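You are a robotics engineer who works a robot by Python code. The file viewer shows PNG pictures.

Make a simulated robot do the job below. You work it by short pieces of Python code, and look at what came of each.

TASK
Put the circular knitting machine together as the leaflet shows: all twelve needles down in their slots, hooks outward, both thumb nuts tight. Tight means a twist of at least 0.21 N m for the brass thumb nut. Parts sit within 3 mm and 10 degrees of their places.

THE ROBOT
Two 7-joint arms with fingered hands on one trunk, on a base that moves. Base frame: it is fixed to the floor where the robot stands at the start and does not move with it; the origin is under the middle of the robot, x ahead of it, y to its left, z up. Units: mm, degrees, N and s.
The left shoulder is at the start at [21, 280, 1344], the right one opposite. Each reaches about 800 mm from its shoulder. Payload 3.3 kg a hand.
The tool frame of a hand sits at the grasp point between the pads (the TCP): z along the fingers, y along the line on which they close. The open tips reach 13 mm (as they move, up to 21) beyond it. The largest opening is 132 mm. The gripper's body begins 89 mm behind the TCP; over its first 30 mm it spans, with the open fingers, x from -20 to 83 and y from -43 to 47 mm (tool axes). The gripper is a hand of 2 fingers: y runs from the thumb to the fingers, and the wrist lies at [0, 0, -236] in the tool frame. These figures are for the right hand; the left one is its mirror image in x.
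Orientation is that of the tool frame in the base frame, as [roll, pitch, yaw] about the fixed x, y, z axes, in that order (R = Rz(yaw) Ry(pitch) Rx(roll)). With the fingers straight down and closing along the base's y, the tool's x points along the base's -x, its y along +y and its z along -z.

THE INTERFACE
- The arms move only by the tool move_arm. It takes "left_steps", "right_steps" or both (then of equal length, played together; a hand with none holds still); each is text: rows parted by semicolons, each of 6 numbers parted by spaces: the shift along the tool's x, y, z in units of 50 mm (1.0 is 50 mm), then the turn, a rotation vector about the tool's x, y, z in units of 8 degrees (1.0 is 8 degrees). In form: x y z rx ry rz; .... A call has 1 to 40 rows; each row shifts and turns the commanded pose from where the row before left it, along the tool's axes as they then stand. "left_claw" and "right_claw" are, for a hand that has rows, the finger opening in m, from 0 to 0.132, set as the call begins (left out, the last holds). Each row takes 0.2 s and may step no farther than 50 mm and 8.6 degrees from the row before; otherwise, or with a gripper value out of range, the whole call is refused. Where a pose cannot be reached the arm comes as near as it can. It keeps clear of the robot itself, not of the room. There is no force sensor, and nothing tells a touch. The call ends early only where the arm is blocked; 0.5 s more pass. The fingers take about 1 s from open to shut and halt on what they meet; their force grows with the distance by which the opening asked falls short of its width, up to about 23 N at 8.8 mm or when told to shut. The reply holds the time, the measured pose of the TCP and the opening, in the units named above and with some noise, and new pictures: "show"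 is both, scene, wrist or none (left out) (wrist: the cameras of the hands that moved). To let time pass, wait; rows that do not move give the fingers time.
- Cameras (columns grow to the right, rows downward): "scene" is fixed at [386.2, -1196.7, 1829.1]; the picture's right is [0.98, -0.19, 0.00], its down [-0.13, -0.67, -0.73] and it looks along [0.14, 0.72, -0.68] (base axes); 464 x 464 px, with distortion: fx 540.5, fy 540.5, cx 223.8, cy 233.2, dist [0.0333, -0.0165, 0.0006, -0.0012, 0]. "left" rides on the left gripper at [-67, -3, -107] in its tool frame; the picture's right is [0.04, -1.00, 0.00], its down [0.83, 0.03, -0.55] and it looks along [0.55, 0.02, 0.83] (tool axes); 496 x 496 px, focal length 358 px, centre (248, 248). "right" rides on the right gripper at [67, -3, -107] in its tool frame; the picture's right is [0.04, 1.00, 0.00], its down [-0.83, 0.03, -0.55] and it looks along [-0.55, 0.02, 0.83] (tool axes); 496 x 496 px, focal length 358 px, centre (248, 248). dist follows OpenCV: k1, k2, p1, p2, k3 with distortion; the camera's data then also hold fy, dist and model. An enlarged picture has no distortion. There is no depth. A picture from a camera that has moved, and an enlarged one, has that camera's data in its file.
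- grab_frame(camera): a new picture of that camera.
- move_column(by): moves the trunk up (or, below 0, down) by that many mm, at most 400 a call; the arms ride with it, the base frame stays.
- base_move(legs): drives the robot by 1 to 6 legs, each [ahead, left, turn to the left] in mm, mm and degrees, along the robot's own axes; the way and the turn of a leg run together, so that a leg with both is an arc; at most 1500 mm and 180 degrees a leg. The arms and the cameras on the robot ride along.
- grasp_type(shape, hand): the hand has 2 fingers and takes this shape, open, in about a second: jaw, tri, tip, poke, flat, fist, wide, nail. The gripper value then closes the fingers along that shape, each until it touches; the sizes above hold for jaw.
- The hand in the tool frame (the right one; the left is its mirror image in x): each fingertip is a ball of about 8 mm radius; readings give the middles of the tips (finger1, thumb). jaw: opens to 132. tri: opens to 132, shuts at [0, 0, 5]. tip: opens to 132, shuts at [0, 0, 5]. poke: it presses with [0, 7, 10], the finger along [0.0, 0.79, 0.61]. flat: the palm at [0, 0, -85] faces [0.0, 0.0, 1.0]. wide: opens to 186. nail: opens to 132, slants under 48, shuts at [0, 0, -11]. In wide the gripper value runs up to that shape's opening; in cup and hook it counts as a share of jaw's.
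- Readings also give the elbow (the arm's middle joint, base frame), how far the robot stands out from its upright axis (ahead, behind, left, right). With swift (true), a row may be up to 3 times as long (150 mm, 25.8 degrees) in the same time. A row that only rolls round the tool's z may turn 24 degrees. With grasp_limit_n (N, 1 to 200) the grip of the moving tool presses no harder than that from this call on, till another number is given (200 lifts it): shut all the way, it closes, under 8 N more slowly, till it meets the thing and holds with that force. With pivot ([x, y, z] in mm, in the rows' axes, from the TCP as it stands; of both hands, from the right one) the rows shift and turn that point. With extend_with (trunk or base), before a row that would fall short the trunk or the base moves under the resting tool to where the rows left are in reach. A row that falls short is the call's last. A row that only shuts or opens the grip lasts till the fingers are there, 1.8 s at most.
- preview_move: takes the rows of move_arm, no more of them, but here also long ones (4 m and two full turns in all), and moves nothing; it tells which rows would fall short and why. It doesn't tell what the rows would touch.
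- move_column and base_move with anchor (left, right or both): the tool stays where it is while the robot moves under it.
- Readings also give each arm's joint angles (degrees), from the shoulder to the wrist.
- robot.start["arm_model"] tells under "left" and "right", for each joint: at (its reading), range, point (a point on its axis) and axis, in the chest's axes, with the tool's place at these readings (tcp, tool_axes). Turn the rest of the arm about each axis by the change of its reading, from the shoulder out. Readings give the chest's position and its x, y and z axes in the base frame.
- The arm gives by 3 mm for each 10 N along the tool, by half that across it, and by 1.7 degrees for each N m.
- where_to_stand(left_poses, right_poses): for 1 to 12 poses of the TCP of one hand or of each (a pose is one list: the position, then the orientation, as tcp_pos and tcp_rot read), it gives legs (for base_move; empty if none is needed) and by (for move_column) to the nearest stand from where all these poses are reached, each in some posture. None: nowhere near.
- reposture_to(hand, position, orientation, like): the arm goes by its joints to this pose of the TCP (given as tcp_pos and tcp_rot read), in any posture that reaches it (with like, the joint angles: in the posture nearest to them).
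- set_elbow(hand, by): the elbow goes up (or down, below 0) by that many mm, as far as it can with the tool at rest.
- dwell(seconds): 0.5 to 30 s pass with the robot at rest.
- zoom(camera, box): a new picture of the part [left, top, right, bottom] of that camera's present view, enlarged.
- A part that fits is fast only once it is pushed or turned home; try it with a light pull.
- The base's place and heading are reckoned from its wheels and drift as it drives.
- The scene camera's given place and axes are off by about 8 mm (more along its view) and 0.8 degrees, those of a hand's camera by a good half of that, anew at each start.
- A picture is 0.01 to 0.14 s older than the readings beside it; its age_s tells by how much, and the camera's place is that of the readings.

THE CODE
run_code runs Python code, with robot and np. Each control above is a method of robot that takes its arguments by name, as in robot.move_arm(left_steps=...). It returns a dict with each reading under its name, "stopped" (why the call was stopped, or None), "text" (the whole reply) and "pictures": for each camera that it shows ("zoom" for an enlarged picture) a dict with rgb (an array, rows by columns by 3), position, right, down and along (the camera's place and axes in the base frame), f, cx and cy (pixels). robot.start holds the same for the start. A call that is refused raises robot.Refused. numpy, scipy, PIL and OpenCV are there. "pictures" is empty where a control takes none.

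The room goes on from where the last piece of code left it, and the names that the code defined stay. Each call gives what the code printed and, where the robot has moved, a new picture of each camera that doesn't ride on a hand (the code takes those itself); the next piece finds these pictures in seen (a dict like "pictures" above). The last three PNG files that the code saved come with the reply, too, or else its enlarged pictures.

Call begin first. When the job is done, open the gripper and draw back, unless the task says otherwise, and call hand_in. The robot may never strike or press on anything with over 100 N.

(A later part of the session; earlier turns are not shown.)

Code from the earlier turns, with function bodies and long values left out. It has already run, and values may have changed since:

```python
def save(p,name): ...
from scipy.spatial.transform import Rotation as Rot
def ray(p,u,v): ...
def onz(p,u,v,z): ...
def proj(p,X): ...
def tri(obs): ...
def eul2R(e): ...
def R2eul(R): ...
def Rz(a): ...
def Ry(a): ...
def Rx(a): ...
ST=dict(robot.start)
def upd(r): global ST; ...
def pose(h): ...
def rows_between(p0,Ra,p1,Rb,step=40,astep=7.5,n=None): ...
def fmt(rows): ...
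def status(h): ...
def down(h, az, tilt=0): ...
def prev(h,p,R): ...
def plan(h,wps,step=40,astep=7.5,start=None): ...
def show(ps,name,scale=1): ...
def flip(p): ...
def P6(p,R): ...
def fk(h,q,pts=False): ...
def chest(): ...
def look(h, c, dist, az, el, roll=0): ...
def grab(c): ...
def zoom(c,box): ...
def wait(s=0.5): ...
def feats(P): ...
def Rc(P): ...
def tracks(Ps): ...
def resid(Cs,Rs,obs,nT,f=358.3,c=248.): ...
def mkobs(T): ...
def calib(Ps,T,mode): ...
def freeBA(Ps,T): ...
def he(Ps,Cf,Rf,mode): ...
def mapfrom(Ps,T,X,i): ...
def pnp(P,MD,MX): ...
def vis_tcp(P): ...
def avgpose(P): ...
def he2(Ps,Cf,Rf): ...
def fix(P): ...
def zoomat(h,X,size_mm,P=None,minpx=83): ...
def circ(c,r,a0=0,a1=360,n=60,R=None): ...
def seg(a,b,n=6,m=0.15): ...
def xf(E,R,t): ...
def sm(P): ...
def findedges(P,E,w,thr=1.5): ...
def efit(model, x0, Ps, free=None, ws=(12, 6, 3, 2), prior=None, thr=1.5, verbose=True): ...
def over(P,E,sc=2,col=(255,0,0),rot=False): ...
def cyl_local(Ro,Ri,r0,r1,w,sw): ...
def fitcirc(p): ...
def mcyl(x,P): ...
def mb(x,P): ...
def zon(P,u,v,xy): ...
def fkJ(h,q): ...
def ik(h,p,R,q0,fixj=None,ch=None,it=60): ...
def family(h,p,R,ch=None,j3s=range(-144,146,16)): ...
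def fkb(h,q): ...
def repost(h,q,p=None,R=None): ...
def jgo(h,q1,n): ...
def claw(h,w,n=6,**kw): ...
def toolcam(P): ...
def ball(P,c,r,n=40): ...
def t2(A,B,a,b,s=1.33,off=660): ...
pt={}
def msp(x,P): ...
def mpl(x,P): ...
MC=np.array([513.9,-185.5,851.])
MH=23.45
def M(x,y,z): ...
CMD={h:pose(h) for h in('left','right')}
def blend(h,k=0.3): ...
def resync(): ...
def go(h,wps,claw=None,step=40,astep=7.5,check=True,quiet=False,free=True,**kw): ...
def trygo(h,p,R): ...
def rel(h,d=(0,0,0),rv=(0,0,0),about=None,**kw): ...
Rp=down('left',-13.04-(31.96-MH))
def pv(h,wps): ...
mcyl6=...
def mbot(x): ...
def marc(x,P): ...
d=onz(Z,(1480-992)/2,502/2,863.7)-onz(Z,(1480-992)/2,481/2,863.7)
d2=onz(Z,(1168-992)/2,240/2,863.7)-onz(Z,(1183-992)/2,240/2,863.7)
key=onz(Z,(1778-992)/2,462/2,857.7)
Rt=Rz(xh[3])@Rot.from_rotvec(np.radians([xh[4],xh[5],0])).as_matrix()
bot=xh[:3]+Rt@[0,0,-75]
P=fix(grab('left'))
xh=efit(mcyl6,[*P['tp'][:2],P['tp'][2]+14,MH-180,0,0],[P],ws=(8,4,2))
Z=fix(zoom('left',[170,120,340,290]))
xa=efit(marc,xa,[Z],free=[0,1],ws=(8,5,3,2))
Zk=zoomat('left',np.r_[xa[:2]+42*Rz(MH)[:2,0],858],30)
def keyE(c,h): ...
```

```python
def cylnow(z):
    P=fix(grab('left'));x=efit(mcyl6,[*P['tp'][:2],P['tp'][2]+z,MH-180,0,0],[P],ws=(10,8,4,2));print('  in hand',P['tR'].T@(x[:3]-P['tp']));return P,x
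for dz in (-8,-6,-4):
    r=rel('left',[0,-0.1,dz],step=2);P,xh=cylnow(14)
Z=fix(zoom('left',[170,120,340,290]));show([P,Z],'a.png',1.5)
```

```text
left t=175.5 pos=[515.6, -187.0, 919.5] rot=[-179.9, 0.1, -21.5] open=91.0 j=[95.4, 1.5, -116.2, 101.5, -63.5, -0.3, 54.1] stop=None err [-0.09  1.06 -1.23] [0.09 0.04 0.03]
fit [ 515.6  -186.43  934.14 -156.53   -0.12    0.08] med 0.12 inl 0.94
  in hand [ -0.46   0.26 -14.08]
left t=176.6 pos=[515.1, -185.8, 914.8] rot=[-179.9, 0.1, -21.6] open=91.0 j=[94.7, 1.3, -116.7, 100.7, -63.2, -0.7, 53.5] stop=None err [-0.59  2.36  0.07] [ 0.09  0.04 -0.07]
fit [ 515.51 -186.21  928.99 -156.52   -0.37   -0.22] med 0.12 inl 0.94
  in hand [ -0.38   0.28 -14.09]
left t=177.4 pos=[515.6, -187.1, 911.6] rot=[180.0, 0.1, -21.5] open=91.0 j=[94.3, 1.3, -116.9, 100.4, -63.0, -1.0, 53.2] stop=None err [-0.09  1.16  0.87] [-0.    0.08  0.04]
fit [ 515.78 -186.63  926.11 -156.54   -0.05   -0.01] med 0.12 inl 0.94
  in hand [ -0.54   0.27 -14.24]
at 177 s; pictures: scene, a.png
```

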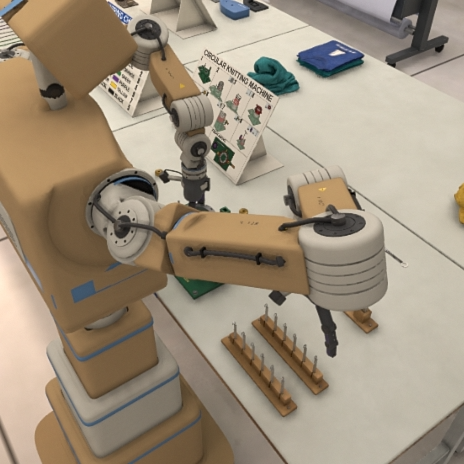

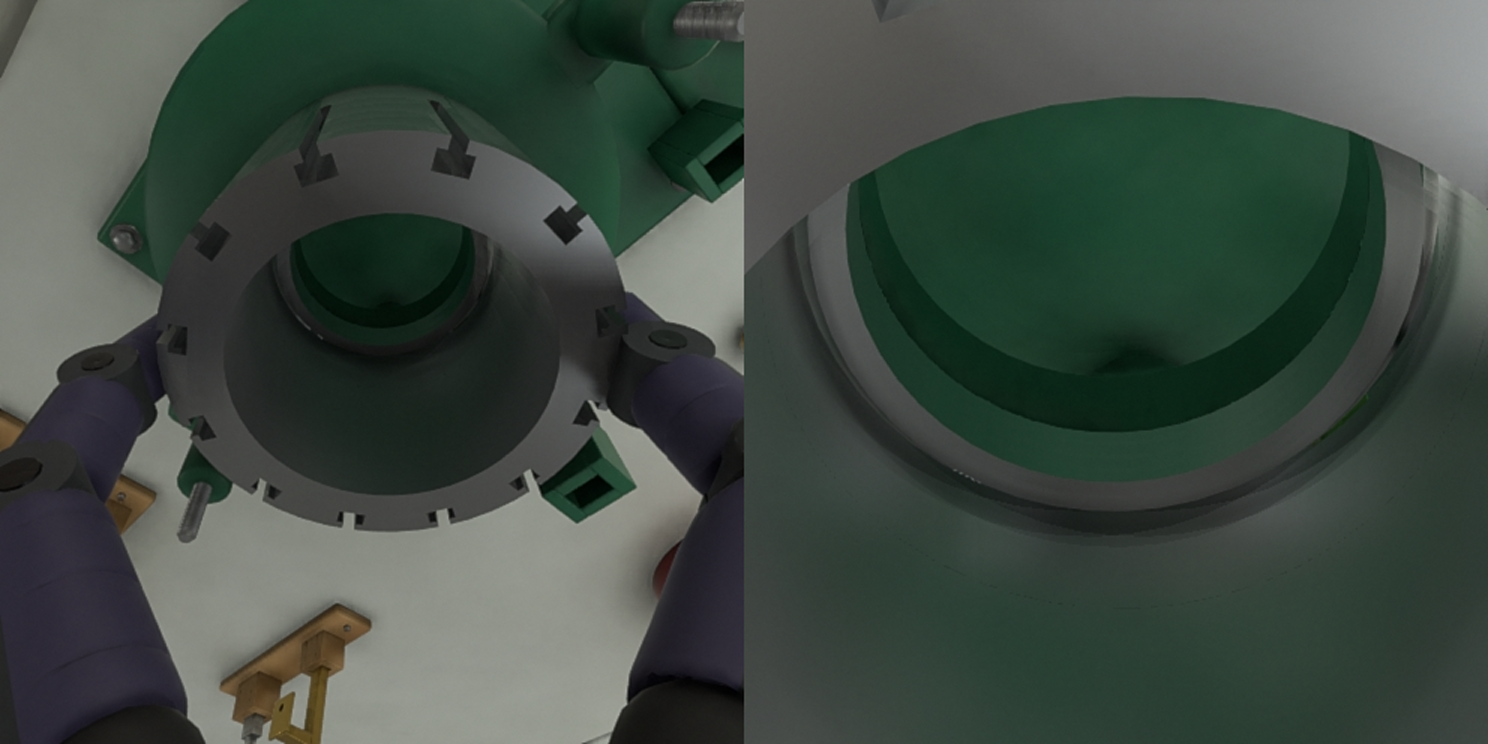

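```python
r=rel('left',[0,0,-4],step=2);P,xh=cylnow(14)
r=rel('left',[0,0,3],step=2)
claw('left',112,6);claw('left',125,3)
r=rel('left',[0,0,60],step=12,free=True);wait()
P=fix(grab('left'));xh=efit(mcyl6,xh,[P],ws=(8,4,2));show(over(P,mcyl6(xh,0),2),'a.png')
```

```text
left t=178.0 pos=[515.6, -186.0, 911.4] rot=[-179.9, -0.1, -21.5] open=90.5 j=[94.1, 1.3, -116.9, 100.2, -62.9, -1.2, 53.2] stop=None err [-0.09  2.26  4.67] [ 0.02 -0.15  0.04]
fit [ 515.32 -186.07  926.11 -156.55    0.02   -0.07] med 0.13 inl 0.94
  in hand [ -0.52   0.1  -14.94]
left t=178.6 pos=[515.7, -185.9, 911.8] rot=[-179.9, 0.0, -21.6] open=90.6 j=[94.2, 1.3, -116.9, 100.3, -63.0, -1.0, 53.1] stop=None err [0.01 2.36 2.07] [ 0.05 -0.05 -0.06]
left t=183.6 pos=[516.5, -186.0, 967.3] rot=[-179.9, 0.0, -21.5] open=124.6 j=[103.4, 3.2, -111.9, 106.6, -66.2, 6.3, 57.6] stop=None err [ 0.81  2.26 -2.43] [ 0.05 -0.05  0.03]
fit [ 515.73 -186.52  925.48 -156.52   -0.1    -0.23] med 0.11 inl 0.96
at 184 s; pictures: scene, a.png
```

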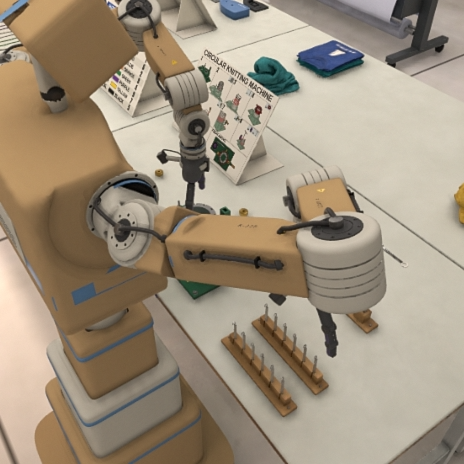

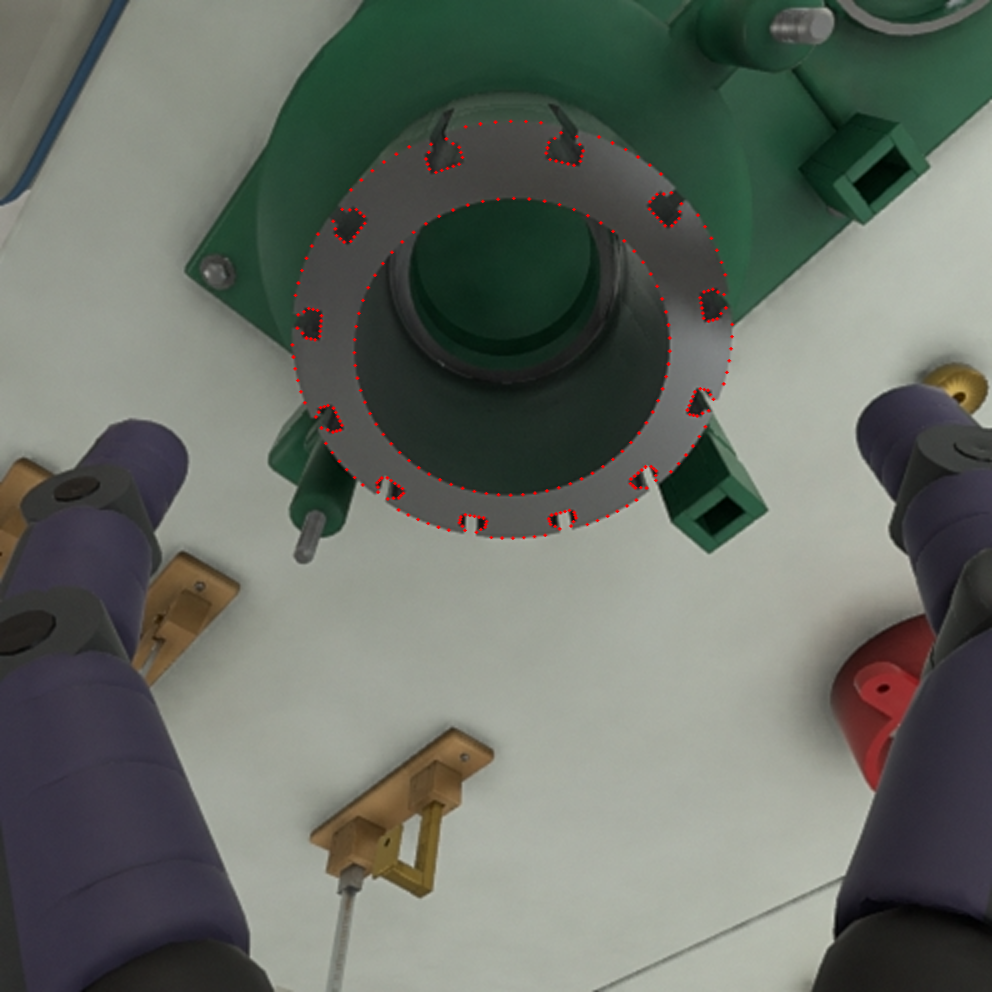

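```python
MC[:2]=[515.5,-186.4];MH=23.47
r=go('left',[(M(0,0,1030),None),(M(-20,260,1030),down('left',-20))])
nc=np.array([600,-520,830.])
NV=[]
for v in [(230,23,55,0),(230,75,45,0),(230,-35,45,0)]:
    p,R=look('right',nc,*v);print(p)
    r=go('right',[(p+[0,0,40],R),(p,R)])
    if r is None: continue
    wait();P=grab('right');NV.append(fix(P))
show(NV,'a.png',1.33)
```

```text
left t=186.8 pos=[392.7, 46.0, 1027.7] rot=[-179.8, -0.1, -20.1] open=124.6 j=[121.6, 56.3, -122.1, 130.8, -74.9, 8.7, 27.7] stop=None err [-0.9   1.88 -2.3 ] [ 0.15 -0.16 -0.1 ]
[ 543.47 -546.27  913.02]
NOT MOVED: right hand would fall short: row 2, 3, 4 (row 2: joint 3, 4 at its end (1 is at the shoulder); short by 18.0 mm and 0.0 degrees; another posture of the arm reaches the last pose; with extend_with the robot looks for a place from which the rows are in reach)

[ 582.41 -593.73  900.94]
NOT MOVED: right hand would fall short: row 4, 5, 7 (row 4: joint 3, 4 at its end (1 is at the shoulder); short by 7.0 mm and 3.0 degrees; another posture of the arm reaches the last pose; with extend_with the robot looks for a place from which the rows are in reach)

[ 536.73 -478.25  900.94]
NOT MOVED: right hand would fall short: row 3, 4, 5, 6, 7, 8 (row 3: joint 3, 4 at its end (1 is at the shoulder); short by 18.0 mm and 5.0 degrees; another posture of the arm reaches the last pose; with extend_with the robot looks for a place from which the rows are in reach)

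Traceback (most recent call last):
  File "code52", line 11, in <module>
    show(NV,'a.png',1.33)
    ~~~~^^^^^^^^^^^^^^^^^
  File "code6", line 28, in show
    H=max(i.shape[0] for i in ims)
ValueError: max() iterable argument is empty
at 187 s; pictures: scene
```

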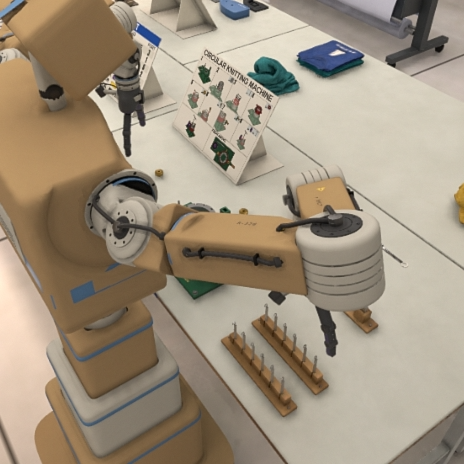

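```python
def stand(Xt,Yt,z): return M(Xt+7,Yt,z),Rz(MH).T
def margin(h,p,R,ch):
    best=(-99,None)
    for j3 in (-140,-128,-116,-104):
        q,P=ik(h,p,R,[110,30,j3,100,-60,10,40],2,ch,30)
        if q is None: continue
        m=min(q[1]+8,144-q[3],q[3]-25,84+q[4],170-q[0],45-q[5])
        if m>best[0]: best=(m,q)
    return best
tests=[(-74,-277,835),(-74,-277,1020),(17,-491,835),(17,-491,1020),(-74,-491,900),(0,45,950),(0,45,1020),(45,0,1020),(-45,0,950),(-45,0,1020)]
for Xt in(-320,-360,-400):
  for Yt in(60,110,160):
    for z in(1250,1320,1390):
        ms=[margin('right',M(*t),down('right',MH),stand(Xt,Yt,z))[0] for t in tests];print(Xt,Yt,z,np.round(ms).astype(int),round(min(ms)))
```

```text
-320 60 1250 [ 17 -99  33 -99   5   0   1   8   8   9] -99
-320 60 1320 [29  2 34 11 27  0  0  8  7  8] 0
-320 60 1390 [43 10 23 24 44 -1  0  7  7  7] -1
-320 110 1250 [ 20   4  28 -99   6  10  11  16  14  17] -99
-320 110 1320 [32  7 23 11 28  8 10 15 14 14] 7
-320 110 1390 [46 14  3 25 38  9  8 15 15 14] 3
-320 160 1250 [ 26 -99  14 -99  10  17  18  18  14  13] -99
-320 160 1320 [37  4  2 11 30 16 17 21 20 14] 2
-320 160 1390 [ 51  18 -99  19  30  16  16  20  20  20] -99
-360 60 1250 [25 10 28  4 14 -1  0  4  9 10] -1
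-360 60 1320 [36 12 25 15 31 -1 -1  5  8  9] -1
-360 60 1390 [45 19  5 26 41 -3 -1  4  8  8] -3
-360 110 1250 [28 10 19  2 14  8  9 13 16 17] 2
-360 110 1320 [39 16  8 14 32  8  8 13 15 16] 8
-360 110 1390 [ 53  22 -99  20  34   7   8  12  15  15] -99
-360 160 1250 [ 31   1 -99 -99  17  16  17  15  21  22] -99
-360 160 1320 [ 44  10 -99 -99  26  16  16  19  21  21] -99
-360 160 1390 [ 51  23 -99 -99  19  15  16  19  20  21] -99
-400 60 1250 [33 21 20  6 19 -4 -4 -1  8  9] -4
-400 60 1320 [44 22  7 16 34 -5 -4  0  8  8] -5
-400 60 1390 [ 45  28 -99  21  36  -9  -5  -2   7   8] -99
-400 110 1250 [ 35  14 -99 -99  20   6   5   9  16  16] -99
-400 110 1320 [ 45  20 -99   3  29   6   6   9  15  16] -99
-400 110 1390 [ 48  29 -99   3  26   4   6   8  14  15] -99
-400 160 1250 [ 34   7 -99 -99  19  15  15  11  21  19] -99
-400 160 1320 [ 45  16 -99 -99  18  14  15  16  20  21] -99
-400 160 1390 [ 46  26 -99 -99   6  13  14  17  21  20] -99
at 187 s; pictures: none, as the robot has not moved
```

```python
r=upd(robot.move_column(by=32));r=upd(robot.base_move(legs=[[-6,192,0]]));print(ST['robot x, y, heading'],r['stopped'],ST['chest position']);wait();resync()
def toM(p): return np.r_[(Rz(-MH)@(np.array(p)-MC))[:2],p[2]]
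print(toM(ST['chest position']),toM(CMD['right'][0]))
NV=[]
for v in [(230,23,55,0),(230,75,45,0),(230,-35,45,0)]:
    p,R=look('right',nc,*v);print(p)
    r=go('right',[(p+[0,0,40],R),(p,R)])
    if r is None: continue
    wait();P=grab('right');NV.append(fix(P))
show(NV,'a.png',1.33)
```

```text
[174.8, -213.9, 23.0] None [177.8, -212.2, 1332.7]
[-320.52  112.24 1333.4 ] [ -63.29 -269.05 1062.1 ]
[ 543.47 -546.27  913.02]
right t=192.1 pos=[545.2, -546.2, 912.1] rot=[179.9, 1.5, -157.2] open=131.0 j=[97.8, 84.5, -131.9, 123.6, -58.6, -18.4, 33.9] stop=None err [ 1.73  0.07 -0.92] [ 0.09  0.04 -0.2 ]
[ 582.41 -593.73  900.94]
right t=194.9 pos=[582.8, -592.9, 900.0] rot=[-179.9, 11.2, -105.0] open=131.0 j=[93.6, 94.2, -128.0, 105.6, -48.2, -1.3, -44.0] stop=None err [ 0.39  0.83 -0.94] [-0.32 -0.02 -0.02]
[ 536.73 -478.25  900.94]
right t=199.2 pos=[536.0, -477.2, 900.2] rot=[-180.0, 11.4, 144.9] open=131.0 j=[84.6, 58.1, -125.4, 132.5, -68.5, -37.5, 130.6] stop=None err [-0.73  1.05 -0.74] [ 0.06  0.08 -0.1 ]
at 200 s; pictures: scene, a.png
```

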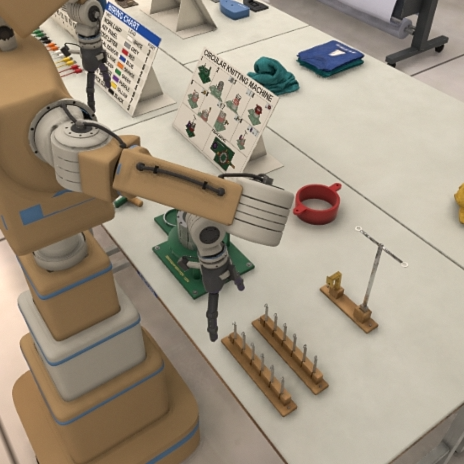

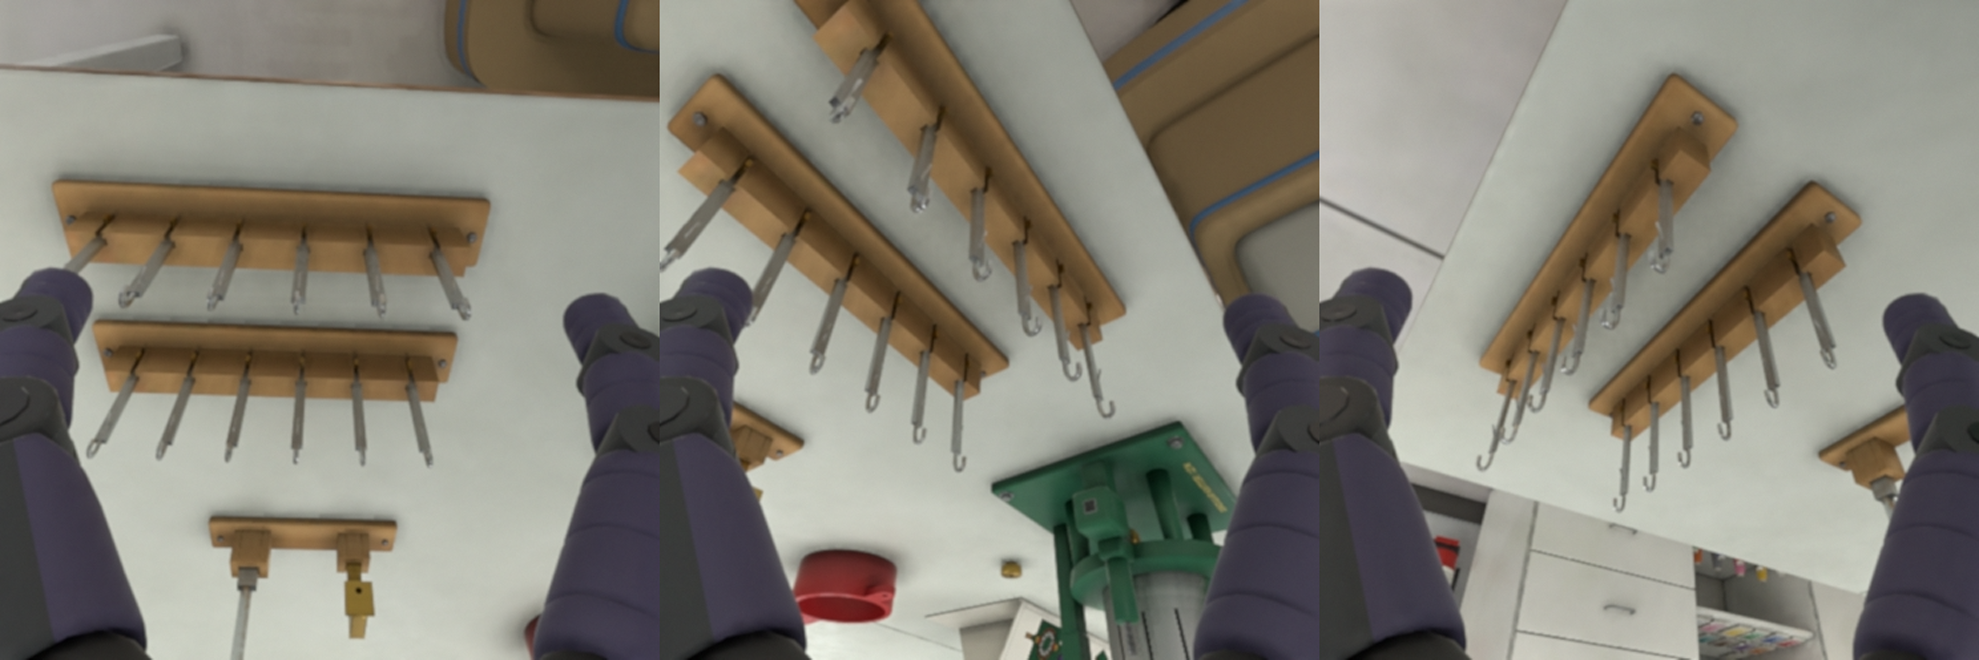

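```python
def t3(ps,uv,s=1.33,W=660): return tri([(P,(u-W*i)/s,v/s) for i,(P,(u,v)) in enumerate(zip(ps,uv))])
for n,uv in [('r1 L base',[(436,252),(1088,325),(1666,182)]),('r2 L base',[(410,373),(962,381),(1805,273)]),('r2 R base',[(135,375),(738,178),(1627,427)]),('r2 L top',[(430,466),(960,471),(1832,367)]),('r1 L top',[(467,319),(1107,417),(1660,273)])]:
    X,e=t3(NV,uv);print(n,X,toM(X),e)
X0=t3(NV,[(410,373),(962,381),(1805,273)])[0]
N1=zoomat('right',X0+[0,0,22],85)
p,R=look('right',X0+[0,0,25],190,-60,30);print(p,toM(p))
p,R=look('right',X0+[0,0,25],190,5,35);print(p,toM(p))
show(N1,'a.png',2)
```

```text
r1 L base [ 552.58 -480.52  794.61] [ -83.13 -284.55  794.61] [1.77 1.23 0.84]
r2 L base [ 634.81 -445.5   791.69] [   6.25 -285.19  791.69] [4.02 2.25 1.84]
r2 R base [ 700.85 -601.92  795.04] [   4.53 -454.96  795.04] [1.71 2.85 1.15]
r2 L top [ 633.09 -446.99  859.86] [   4.07 -285.86  859.86] [1.03 0.4  0.79]
r1 L top [ 551.45 -482.68  860.21] [ -85.02 -286.09  860.21] [0.98 0.22 0.76]
[ 605.32 -396.83  845.64] [  -1.42 -228.8   845.64]
[ 580.97 -451.42  850.48] [ -45.5  -269.17  850.48]
at 200 s; pictures: a.png
```

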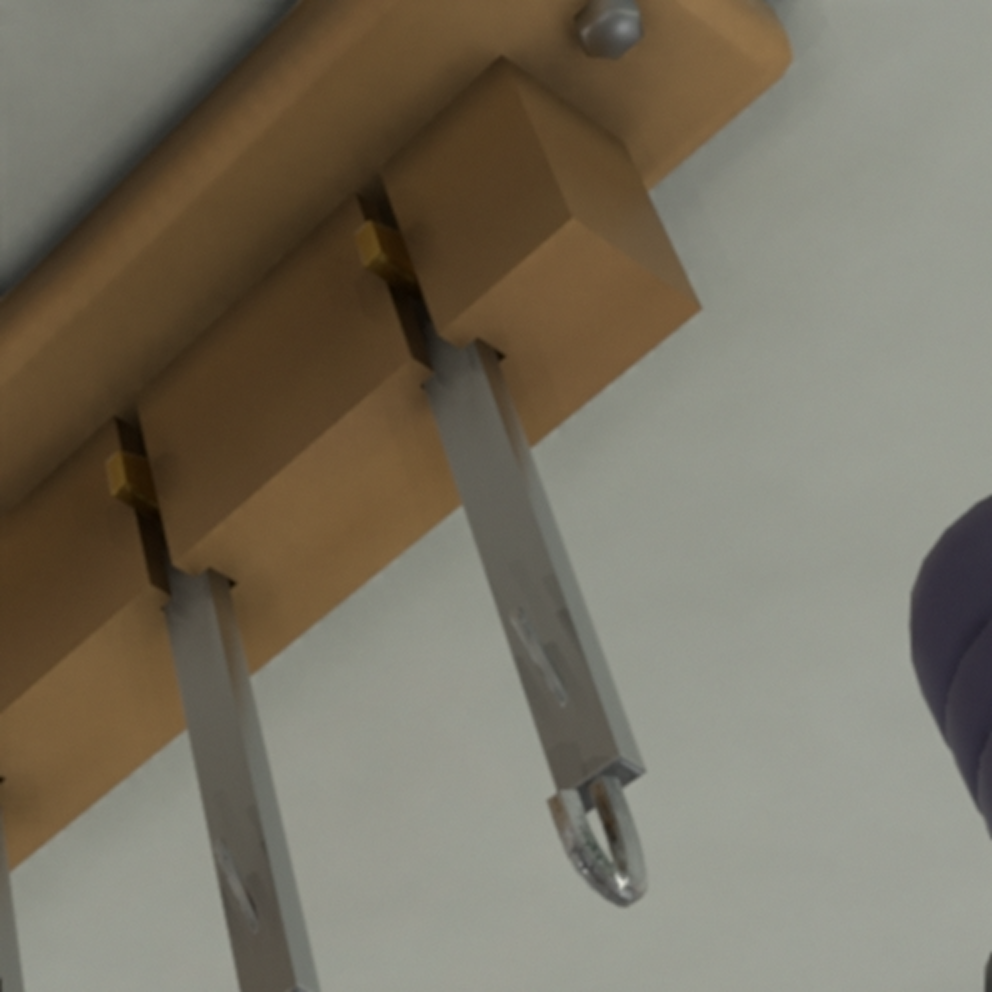

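```python
n1=M(-85,-455,822)
p,R=look('right',n1,240,23.5,35);print(p,toM(p))
r=go('right',[(CMD['right'][0]+[0,0,40],None),(p+[0,0,40],R),(p,R)]);wait();NF=zoomat('right',n1,100)
p,R=look('right',n1,240,100,35);print(p,toM(p))
r=go('right',[(CMD['right'][0]+[0,0,40],None),(p+[0,0,40],R),(p,R)]);wait();NP=zoomat('right',n1,100)
show([NF,NP],'a.png',2)
```

```text
[ 532.42 -677.66  884.43] [-180.13 -457.36  884.43]
right t=202.2 pos=[533.5, -677.2, 883.3] rot=[180.0, 21.4, -156.5] open=131.0 j=[87.6, 118.3, -135.8, 109.3, -22.3, -6.5, -19.1] stop=None err [ 1.08  0.46 -1.13] [-0.04  0.09 -0.  ]
[ 637.54 -730.9   884.43] [-104.91 -548.05  884.43]
right t=205.9 pos=[637.0, -730.6, 883.4] rot=[179.9, 21.7, -80.3] open=131.0 j=[57.4, 66.0, -122.7, 23.6, -40.3, 66.8, -93.4] stop=None err [-0.54  0.3  -1.03] [ 0.18  0.13 -0.26]
at 206 s; pictures: scene, a.png
```

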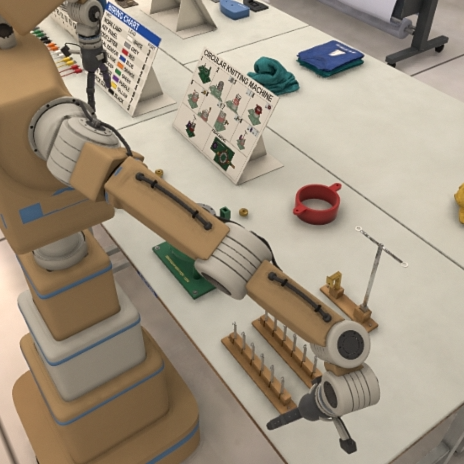

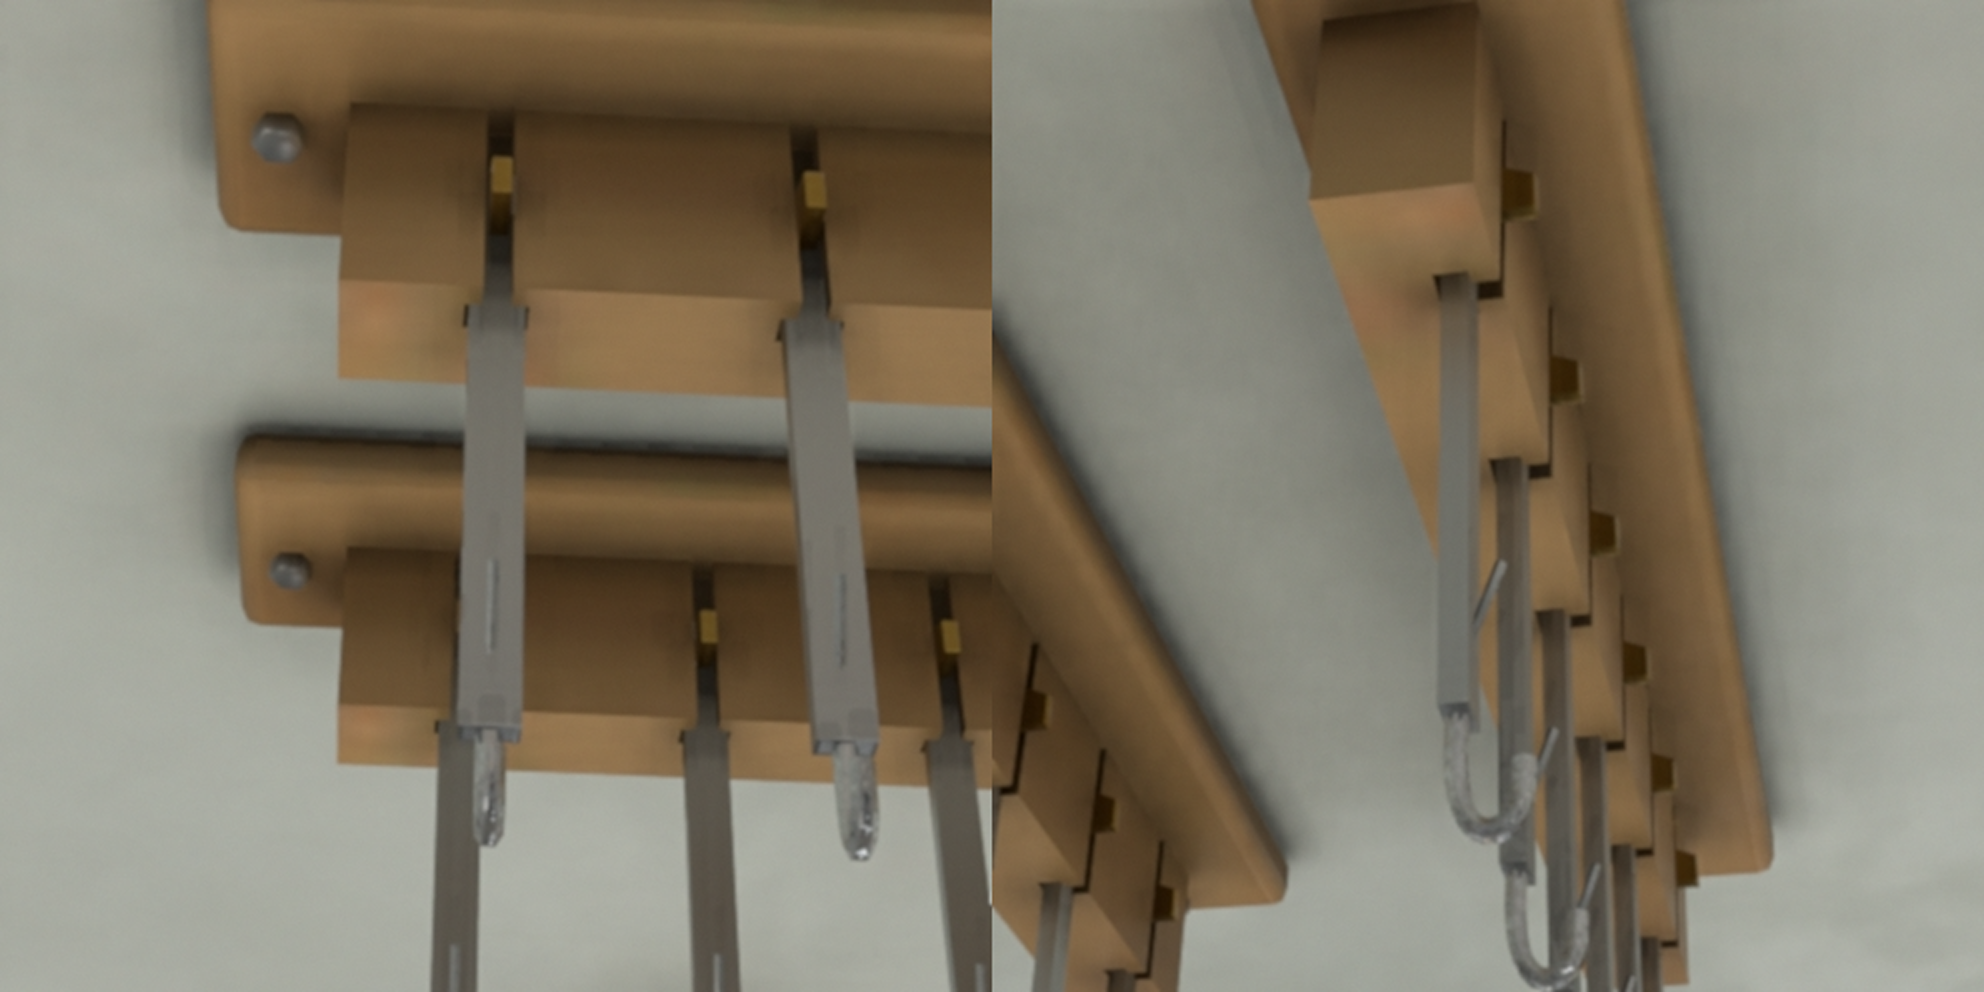

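```python
def tt(a,b): 
    X,e=tri([(NF,a[0]/2,a[1]/2),(NP,(b[0]-992)/2,b[1]/2)]);return toM(X),e
for n,a,b in [('shank top front-right corner',(457,726),(1468,706)),('hook top',(488,847),(1492,842)),('hook tip',(489,733),(1523,757)),('latch tip',(492,563),(1503,564)),('butt top outer',(492,195),(1535,210)),('butt bot outer',(492,157),(1536,168)),('rack top corner',(340,281),(1472,183)),('rack bottom corner',(352,103),(1478,3)),('slot corner',(464,306),(1470,273))]:
    print(n,*tt(a,b))
def needleE(P,p,R,w=6.,t=3.,z0=-52,z1=0,n=14,bottom=False,top=True):
    # local frame: x toward hook, z up, origin at the middle of the shank's top
    c=R.T@(P['position']-p);sx=np.sign(c[0]);sy=np.sign(c[1]);E=[]
    cs=[(a*t/2,b*w/2) for a in(-1,1) for b in(-1,1)]
    for a,b in cs:
        vx=np.sign(a)*c[0]>t/2;vy=np.sign(b)*c[1]>w/2
        e=seg([a,b,z0],[a,b,z1],n,0.04)
        if not(vx or vy): e=e*np.nan
        E.append(e)
    if top:
        for b in(-1,1): E.append(seg([-t/2,b*w/2,0],[t/2,b*w/2,0],3,.2)*(1 if b==sy else np.nan))
        for a in(-1,1): E.append(seg([a*t/2,-w/2,0],[a*t/2,w/2,0],4,.15)*(1 if a==sx else np.nan))
    return xf(np.vstack(E),R,p)
def Rn(yaw,tx=0,ty=0): return Rz(yaw)@Rot.from_rotvec(np.radians([tx,ty,0])).as_matrix()
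def mn(x,P): return needleE(P,x[:3],Rn(*x[3:6]),x[6],x[7],z0=-48)
X,_=tri([(NF,489/2,733/2),(NP,(1458-992)/2,716/2)])
xn=efit(mn,[*X,MH+180,0,0,6,3],[NF,NP],free=[0,1,2,4,5,6,7],ws=(4,3,2));print(toM(xn[:3]))
show([over(NF,mn(xn,NF)),over(NP,mn(xn,NP))],'a.png')
```

```text
shank top front-right corner [ -84.29 -458.39  848.21] [0.04 0.04]
hook top [ -86.06 -455.42  861.24] [0.3 0.3]
hook tip [ -89.15 -455.4   851.97] [0.43 0.43]
latch tip [ -86.86 -455.56  831.12] [0.16 0.16]
butt top outer [ -90.18 -456.41  786.19] [0.02 0.02]
butt bot outer [ -90.22 -456.6   780.48] [0.21 0.21]
rack top corner [ -86.33 -472.27  795.85] [0.08 0.08]
rack bottom corner [ -86.58 -472.27  770.07] [0.02 0.02]
slot corner [ -83.64 -458.96  796.32] [0.08 0.08]
fit [ 620.88 -636.99  848.03  203.47    0.09    0.97    6.21    2.97] med 0.18 inl 0.94
[ -82.8  -455.28  848.03]
at 206 s; pictures: a.png
```

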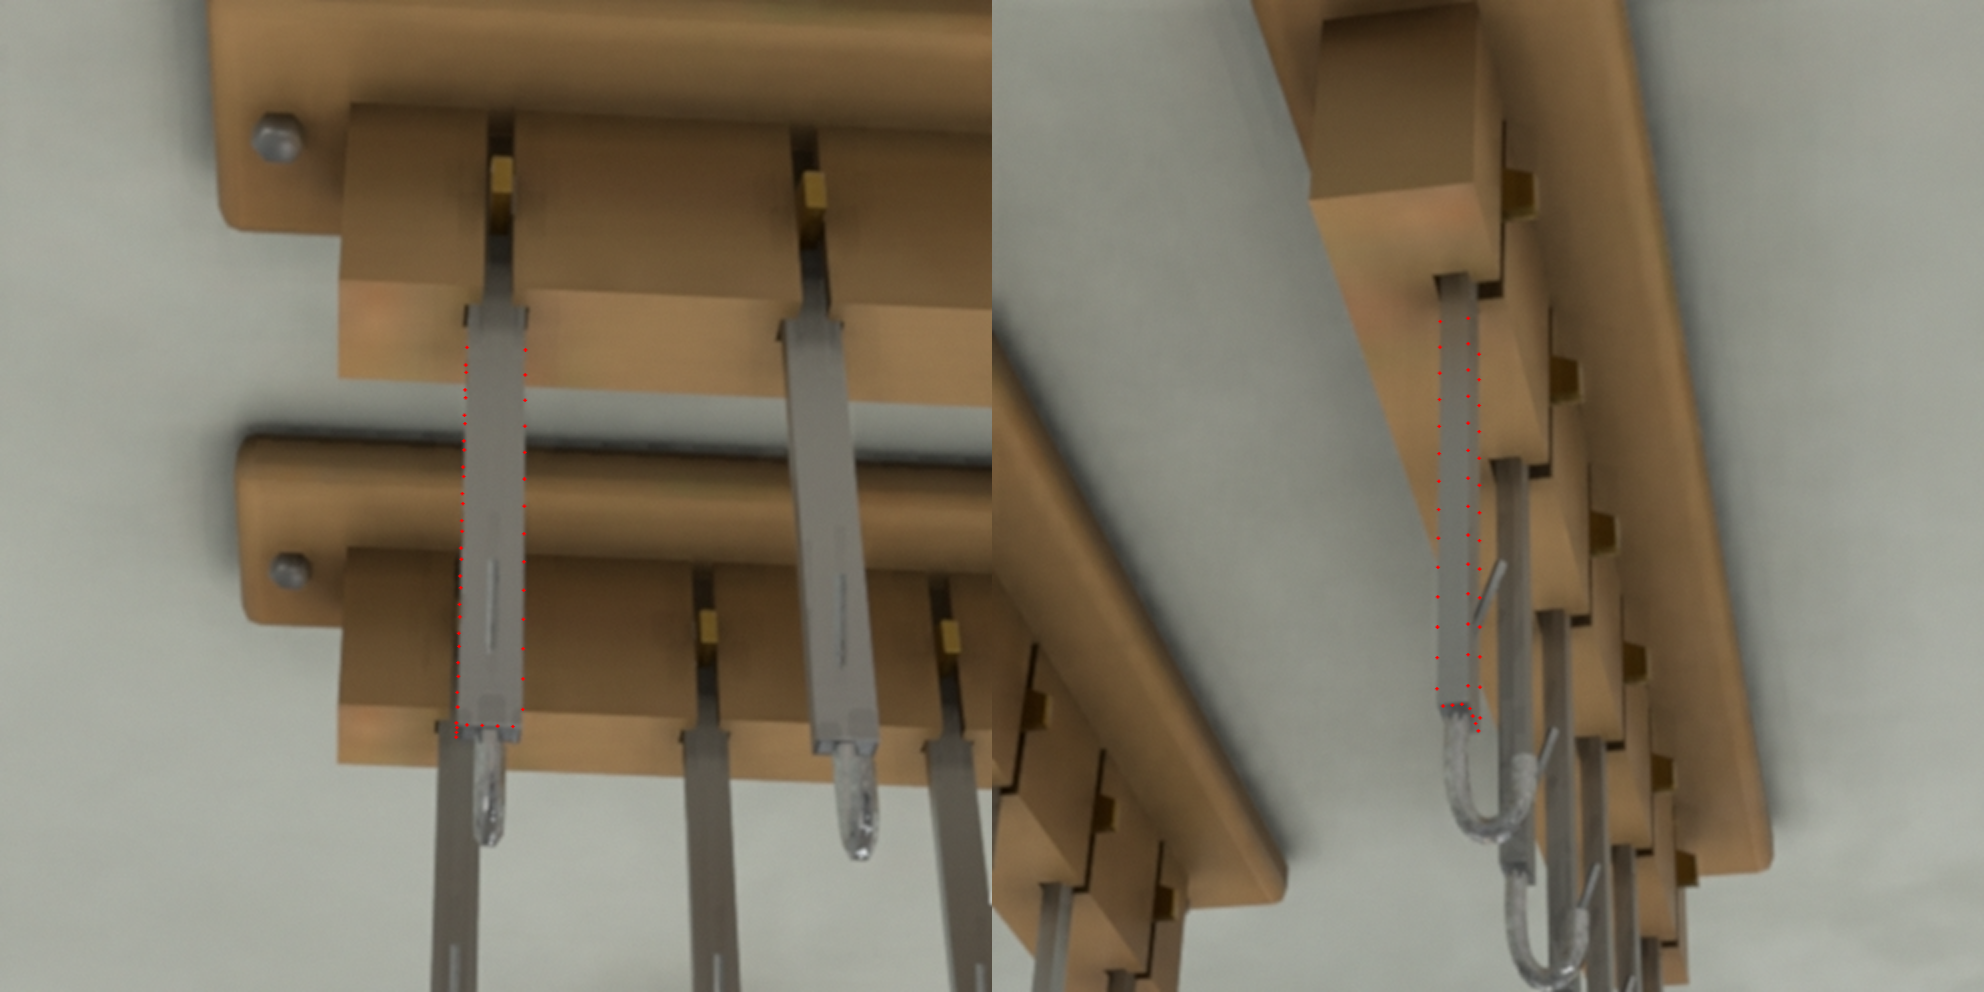

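```python
r=go('right',[(CMD['right'][0]+[0,0,50],None),(M(-82,-420,950),down('right',113.47))])
pO,RO=look('left',M(0,0,945),285,MH-90,27);print(toM(pO))
r=go('left',[(pO+[0,0,40],RO),(pO,RO)]);wait()
ZO=zoomat('left',M(0,0,945),135)
NPOS=[(-82.6,-285.3-34*i) for i in range(6)]+[(6.5,-285.3-34*i) for i in range(6)]
r=go('right',[(M(*NPOS[0],920),down('right',113.47)),(M(*NPOS[0],875),None,20)],claw=30);wait(1)
P=grab('right');Z=zoomat('right',M(*NPOS[0],825),70,P)
x0=np.r_[M(*NPOS[0],848),MH+180,0,1,6.1,3]
show([over(ZO,mcyl6([*M(0,0,926),MH,0,0],0),1),fix(P),over(Z,mn(x0,Z),1)],'a.png',1.33)
```

```text
right t=208.7 pos=[606.7, -602.2, 950.1] rot=[-179.7, 0.1, -66.6] open=131.0 j=[81.5, 88.1, -100.1, 106.4, -71.5, -5.6, -72.8] stop=None err [-0.86  2.11  0.1 ] [ 0.21 -0.24 -0.07]
[   3.31  143.   1013.97]
left t=211.5 pos=[461.5, -52.0, 1015.3] rot=[179.8, -29.5, -66.4] open=124.6 j=[90.8, 25.3, -104.4, 113.5, -47.2, -3.4, -4.3] stop=None err [-0.08  1.91  1.33] [-0.07  0.16  0.03]
right t=214.6 pos=[552.1, -482.8, 876.6] rot=[179.9, 0.0, -66.6] open=28.6 j=[69.8, 68.3, -107.2, 116.7, -59.6, -22.4, -46.9] stop=None err [-1.26 -1.81  1.6 ] [-0.04  0.09 -0.07]
at 216 s; pictures: scene, a.png
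```

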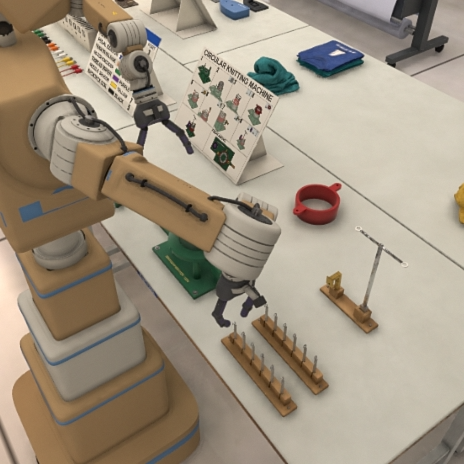

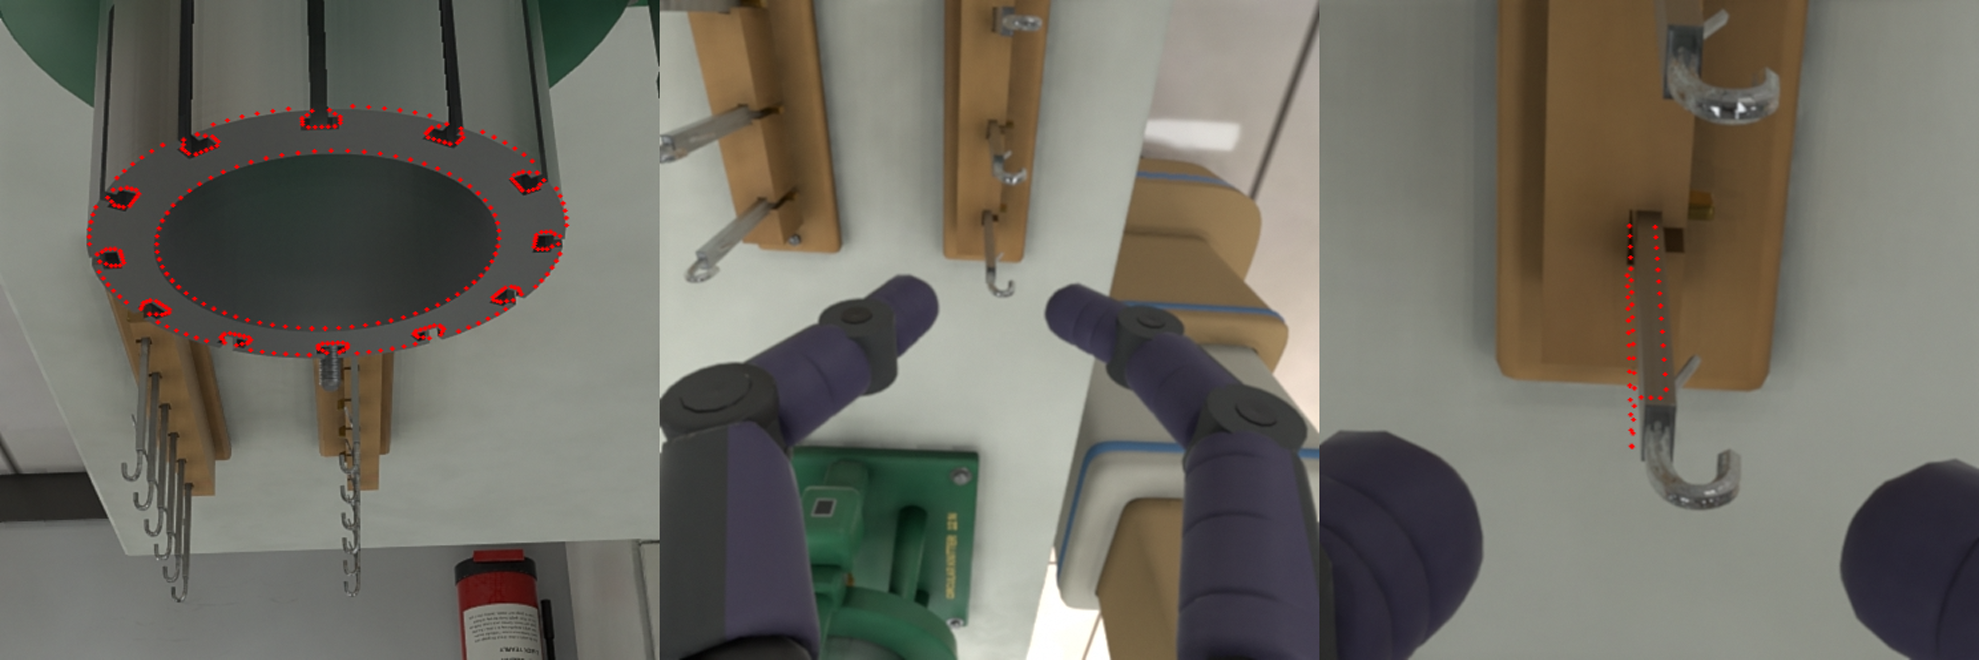

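```python
HK=dict(r=1.1,R=3.1,zc=9.,zt=4.)
def hookE(P,p,R,r,Rr,zc,zt):
    a=np.radians(np.linspace(170,10,9))
    C=np.vstack([seg([0,0,2],[0,0,zc],3,.1),np.c_[Rr+Rr*np.cos(a),0*a,zc+Rr*np.sin(a),np.sin(a),0*a,-np.cos(a)],seg([2*Rr,0,zc],[2*Rr,0,zt+1],2,.1)])
    C=xf(C,R,p);v=C[:,:3]-P['position'];n=np.cross(C[:,3:],v);n/=np.linalg.norm(n,axis=1)[:,None]
    return np.vstack([np.c_[C[:,:3]+s*r*n,C[:,3:]] for s in(-1,1)])
def mh(x,P): return hookE(P,xn[:3],Rn(*xn[3:6]),*x)
xk=efit(mh,[1.1,3.1,9,4],[NF,NP],free=[0,1,2],ws=(3,2));HK=tuple(xk)
def score(P,E):
    if 'gx' not in P:
        I=sm(P);P['gy'],P['gx']=np.gradient(I,axis=(0,1))
    E=E[~np.isnan(E[:,0])];u=proj(P,E[:,:3]);t=proj(P,E[:,:3]+0.05*E[:,3:])-u;t/=np.linalg.norm(t,axis=1)[:,None]+1e-12
    H,W=P['gx'].shape[:2];ok=(u[:,0]>1)&(u[:,0]<W-1)&(u[:,1]>1)&(u[:,1]<H-1);i=u[ok].astype(int);t=t[ok]
    g=np.linalg.norm(-t[:,1:]*P['gx'][i[:,1],i[:,0]]+t[:,:1]*P['gy'][i[:,1],i[:,0]],axis=1)
    return np.sqrt(np.minimum(g,12)).sum()
import itertools
def csearch(model,x0,Ps,dirs,grids):
    x0=np.array(x0,float);best=(-1,None)
    for c in itertools.product(*grids):
        x=x0+np.array(c)@dirs;s=sum(score(P,model(x,P)) for P in Ps)
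        if s>best[0]: best=(s,x)
    return best[1]
def mrack(x,P):
    R=Rn(*x[3:6]);return np.vstack([needleE(P,x[:3],R,6.1,3.,z0=-50),hookE(P,x[:3],R,*HK)])
def fit_rack(i,x0=None,verbose=True):
    if x0 is None: x0=np.r_[M(*NPOS[i],848),MH+180,0,0.7]
    P=grab('right');Z=zoomat('right',x0[:3]-[0,0,18],70,P)
    D=np.zeros((3,6));D[:2,:3]=Rz(MH).T[:2];D[2,5]=1
    x=csearch(mrack,x0,[Z],D,[np.arange(-2.4,2.5,.2),np.arange(-2.5,2.6,.5),[-1.4,-.7,0,.5]])
    x=efit(mrack,x,[Z],free=[0,1,5],ws=(3,2),verbose=verbose);return x,Z
x,Z=fit_rack(0);print(toM(x[:3]),Z['tR'].T@(x[:3]+Rn(*x[3:])@[0,0,-25]-Z['tp']))
show([over(Z,mrack(x,Z),2),over(NP,mh(xk,NP),2)],'a.png')
```

```text
fit [1.37 3.38 8.43 4.  ] med 0.71 inl 0.57
fit [ 552.35 -480.97  848.    203.47    0.      0.94] med 0.36 inl 0.64
[ -83.52 -284.87  848.  ] [-0.97 -1.01 53.82]
at 216 s; pictures: a.png
```

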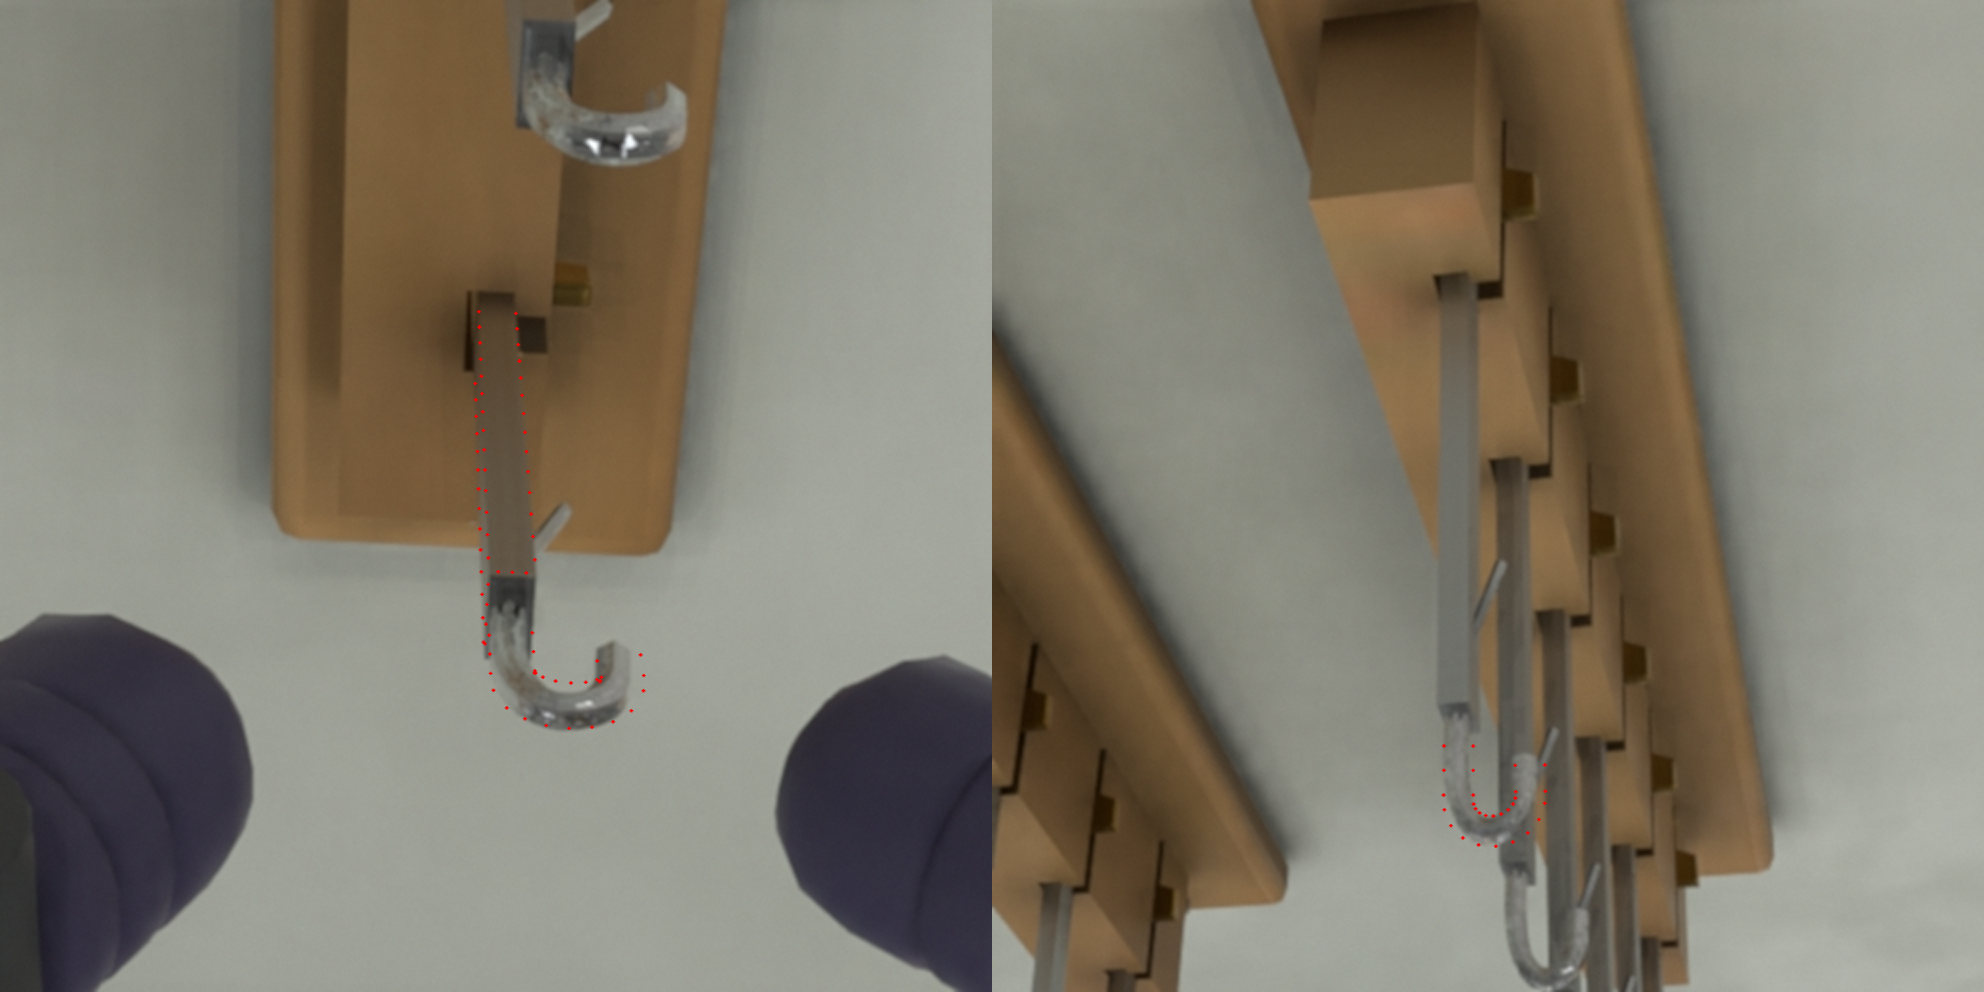

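```python
def mj(y,P):
    R=Rn(*y[3:6]);return np.vstack([needleE(P,y[:3],R,6.1,3.,z0=-50),hookE(P,y[:3],R,*y[6:])])
y=efit(mj,np.r_[x,1.1,3.0,8.7,4],[Z],free=[0,1,5,6,7,8],ws=(3,3,2));HK=tuple(y[6:]);x=y[:6]
GP=np.array([0.3,-0.3,5.]);GZ=-25
def grasp_err(x,Z): return x[:3]+Rn(*x[3:])@[0,0,GZ]-(Z['tp']+Z['tR']@GP)
e=grasp_err(x,Z);print(e)
r=rel('right',e,step=12);wait()
x,Z=fit_rack(0,x);e=grasp_err(x,Z);print(e,Z['tR'].T@e)
show([grab('right'),over(Z,mrack(x,Z),1)],'a.png',2)
```

```text
fit [ 552.19 -480.7   848.    203.47    0.      0.95    1.29    3.08    8.48    4.  ] med 0.29 inl 0.74
[ -0.11   1.69 -48.82]
right t=217.0 pos=[553.0, -480.8, 826.7] rot=[179.8, 0.0, -66.5] open=28.9 j=[62.3, 63.5, -108.7, 107.6, -50.3, -23.9, -52.9] stop=None err [ 0.13 -0.96  0.04] [-0.07  0.16  0.05]
fit [ 554.13 -480.67  848.    203.47    0.      0.94] med 0.31 inl 0.65
[ 0.43 -0.6   1.37] [ 0.72 -0.15 -1.37]
at 218 s; pictures: scene, a.png
```

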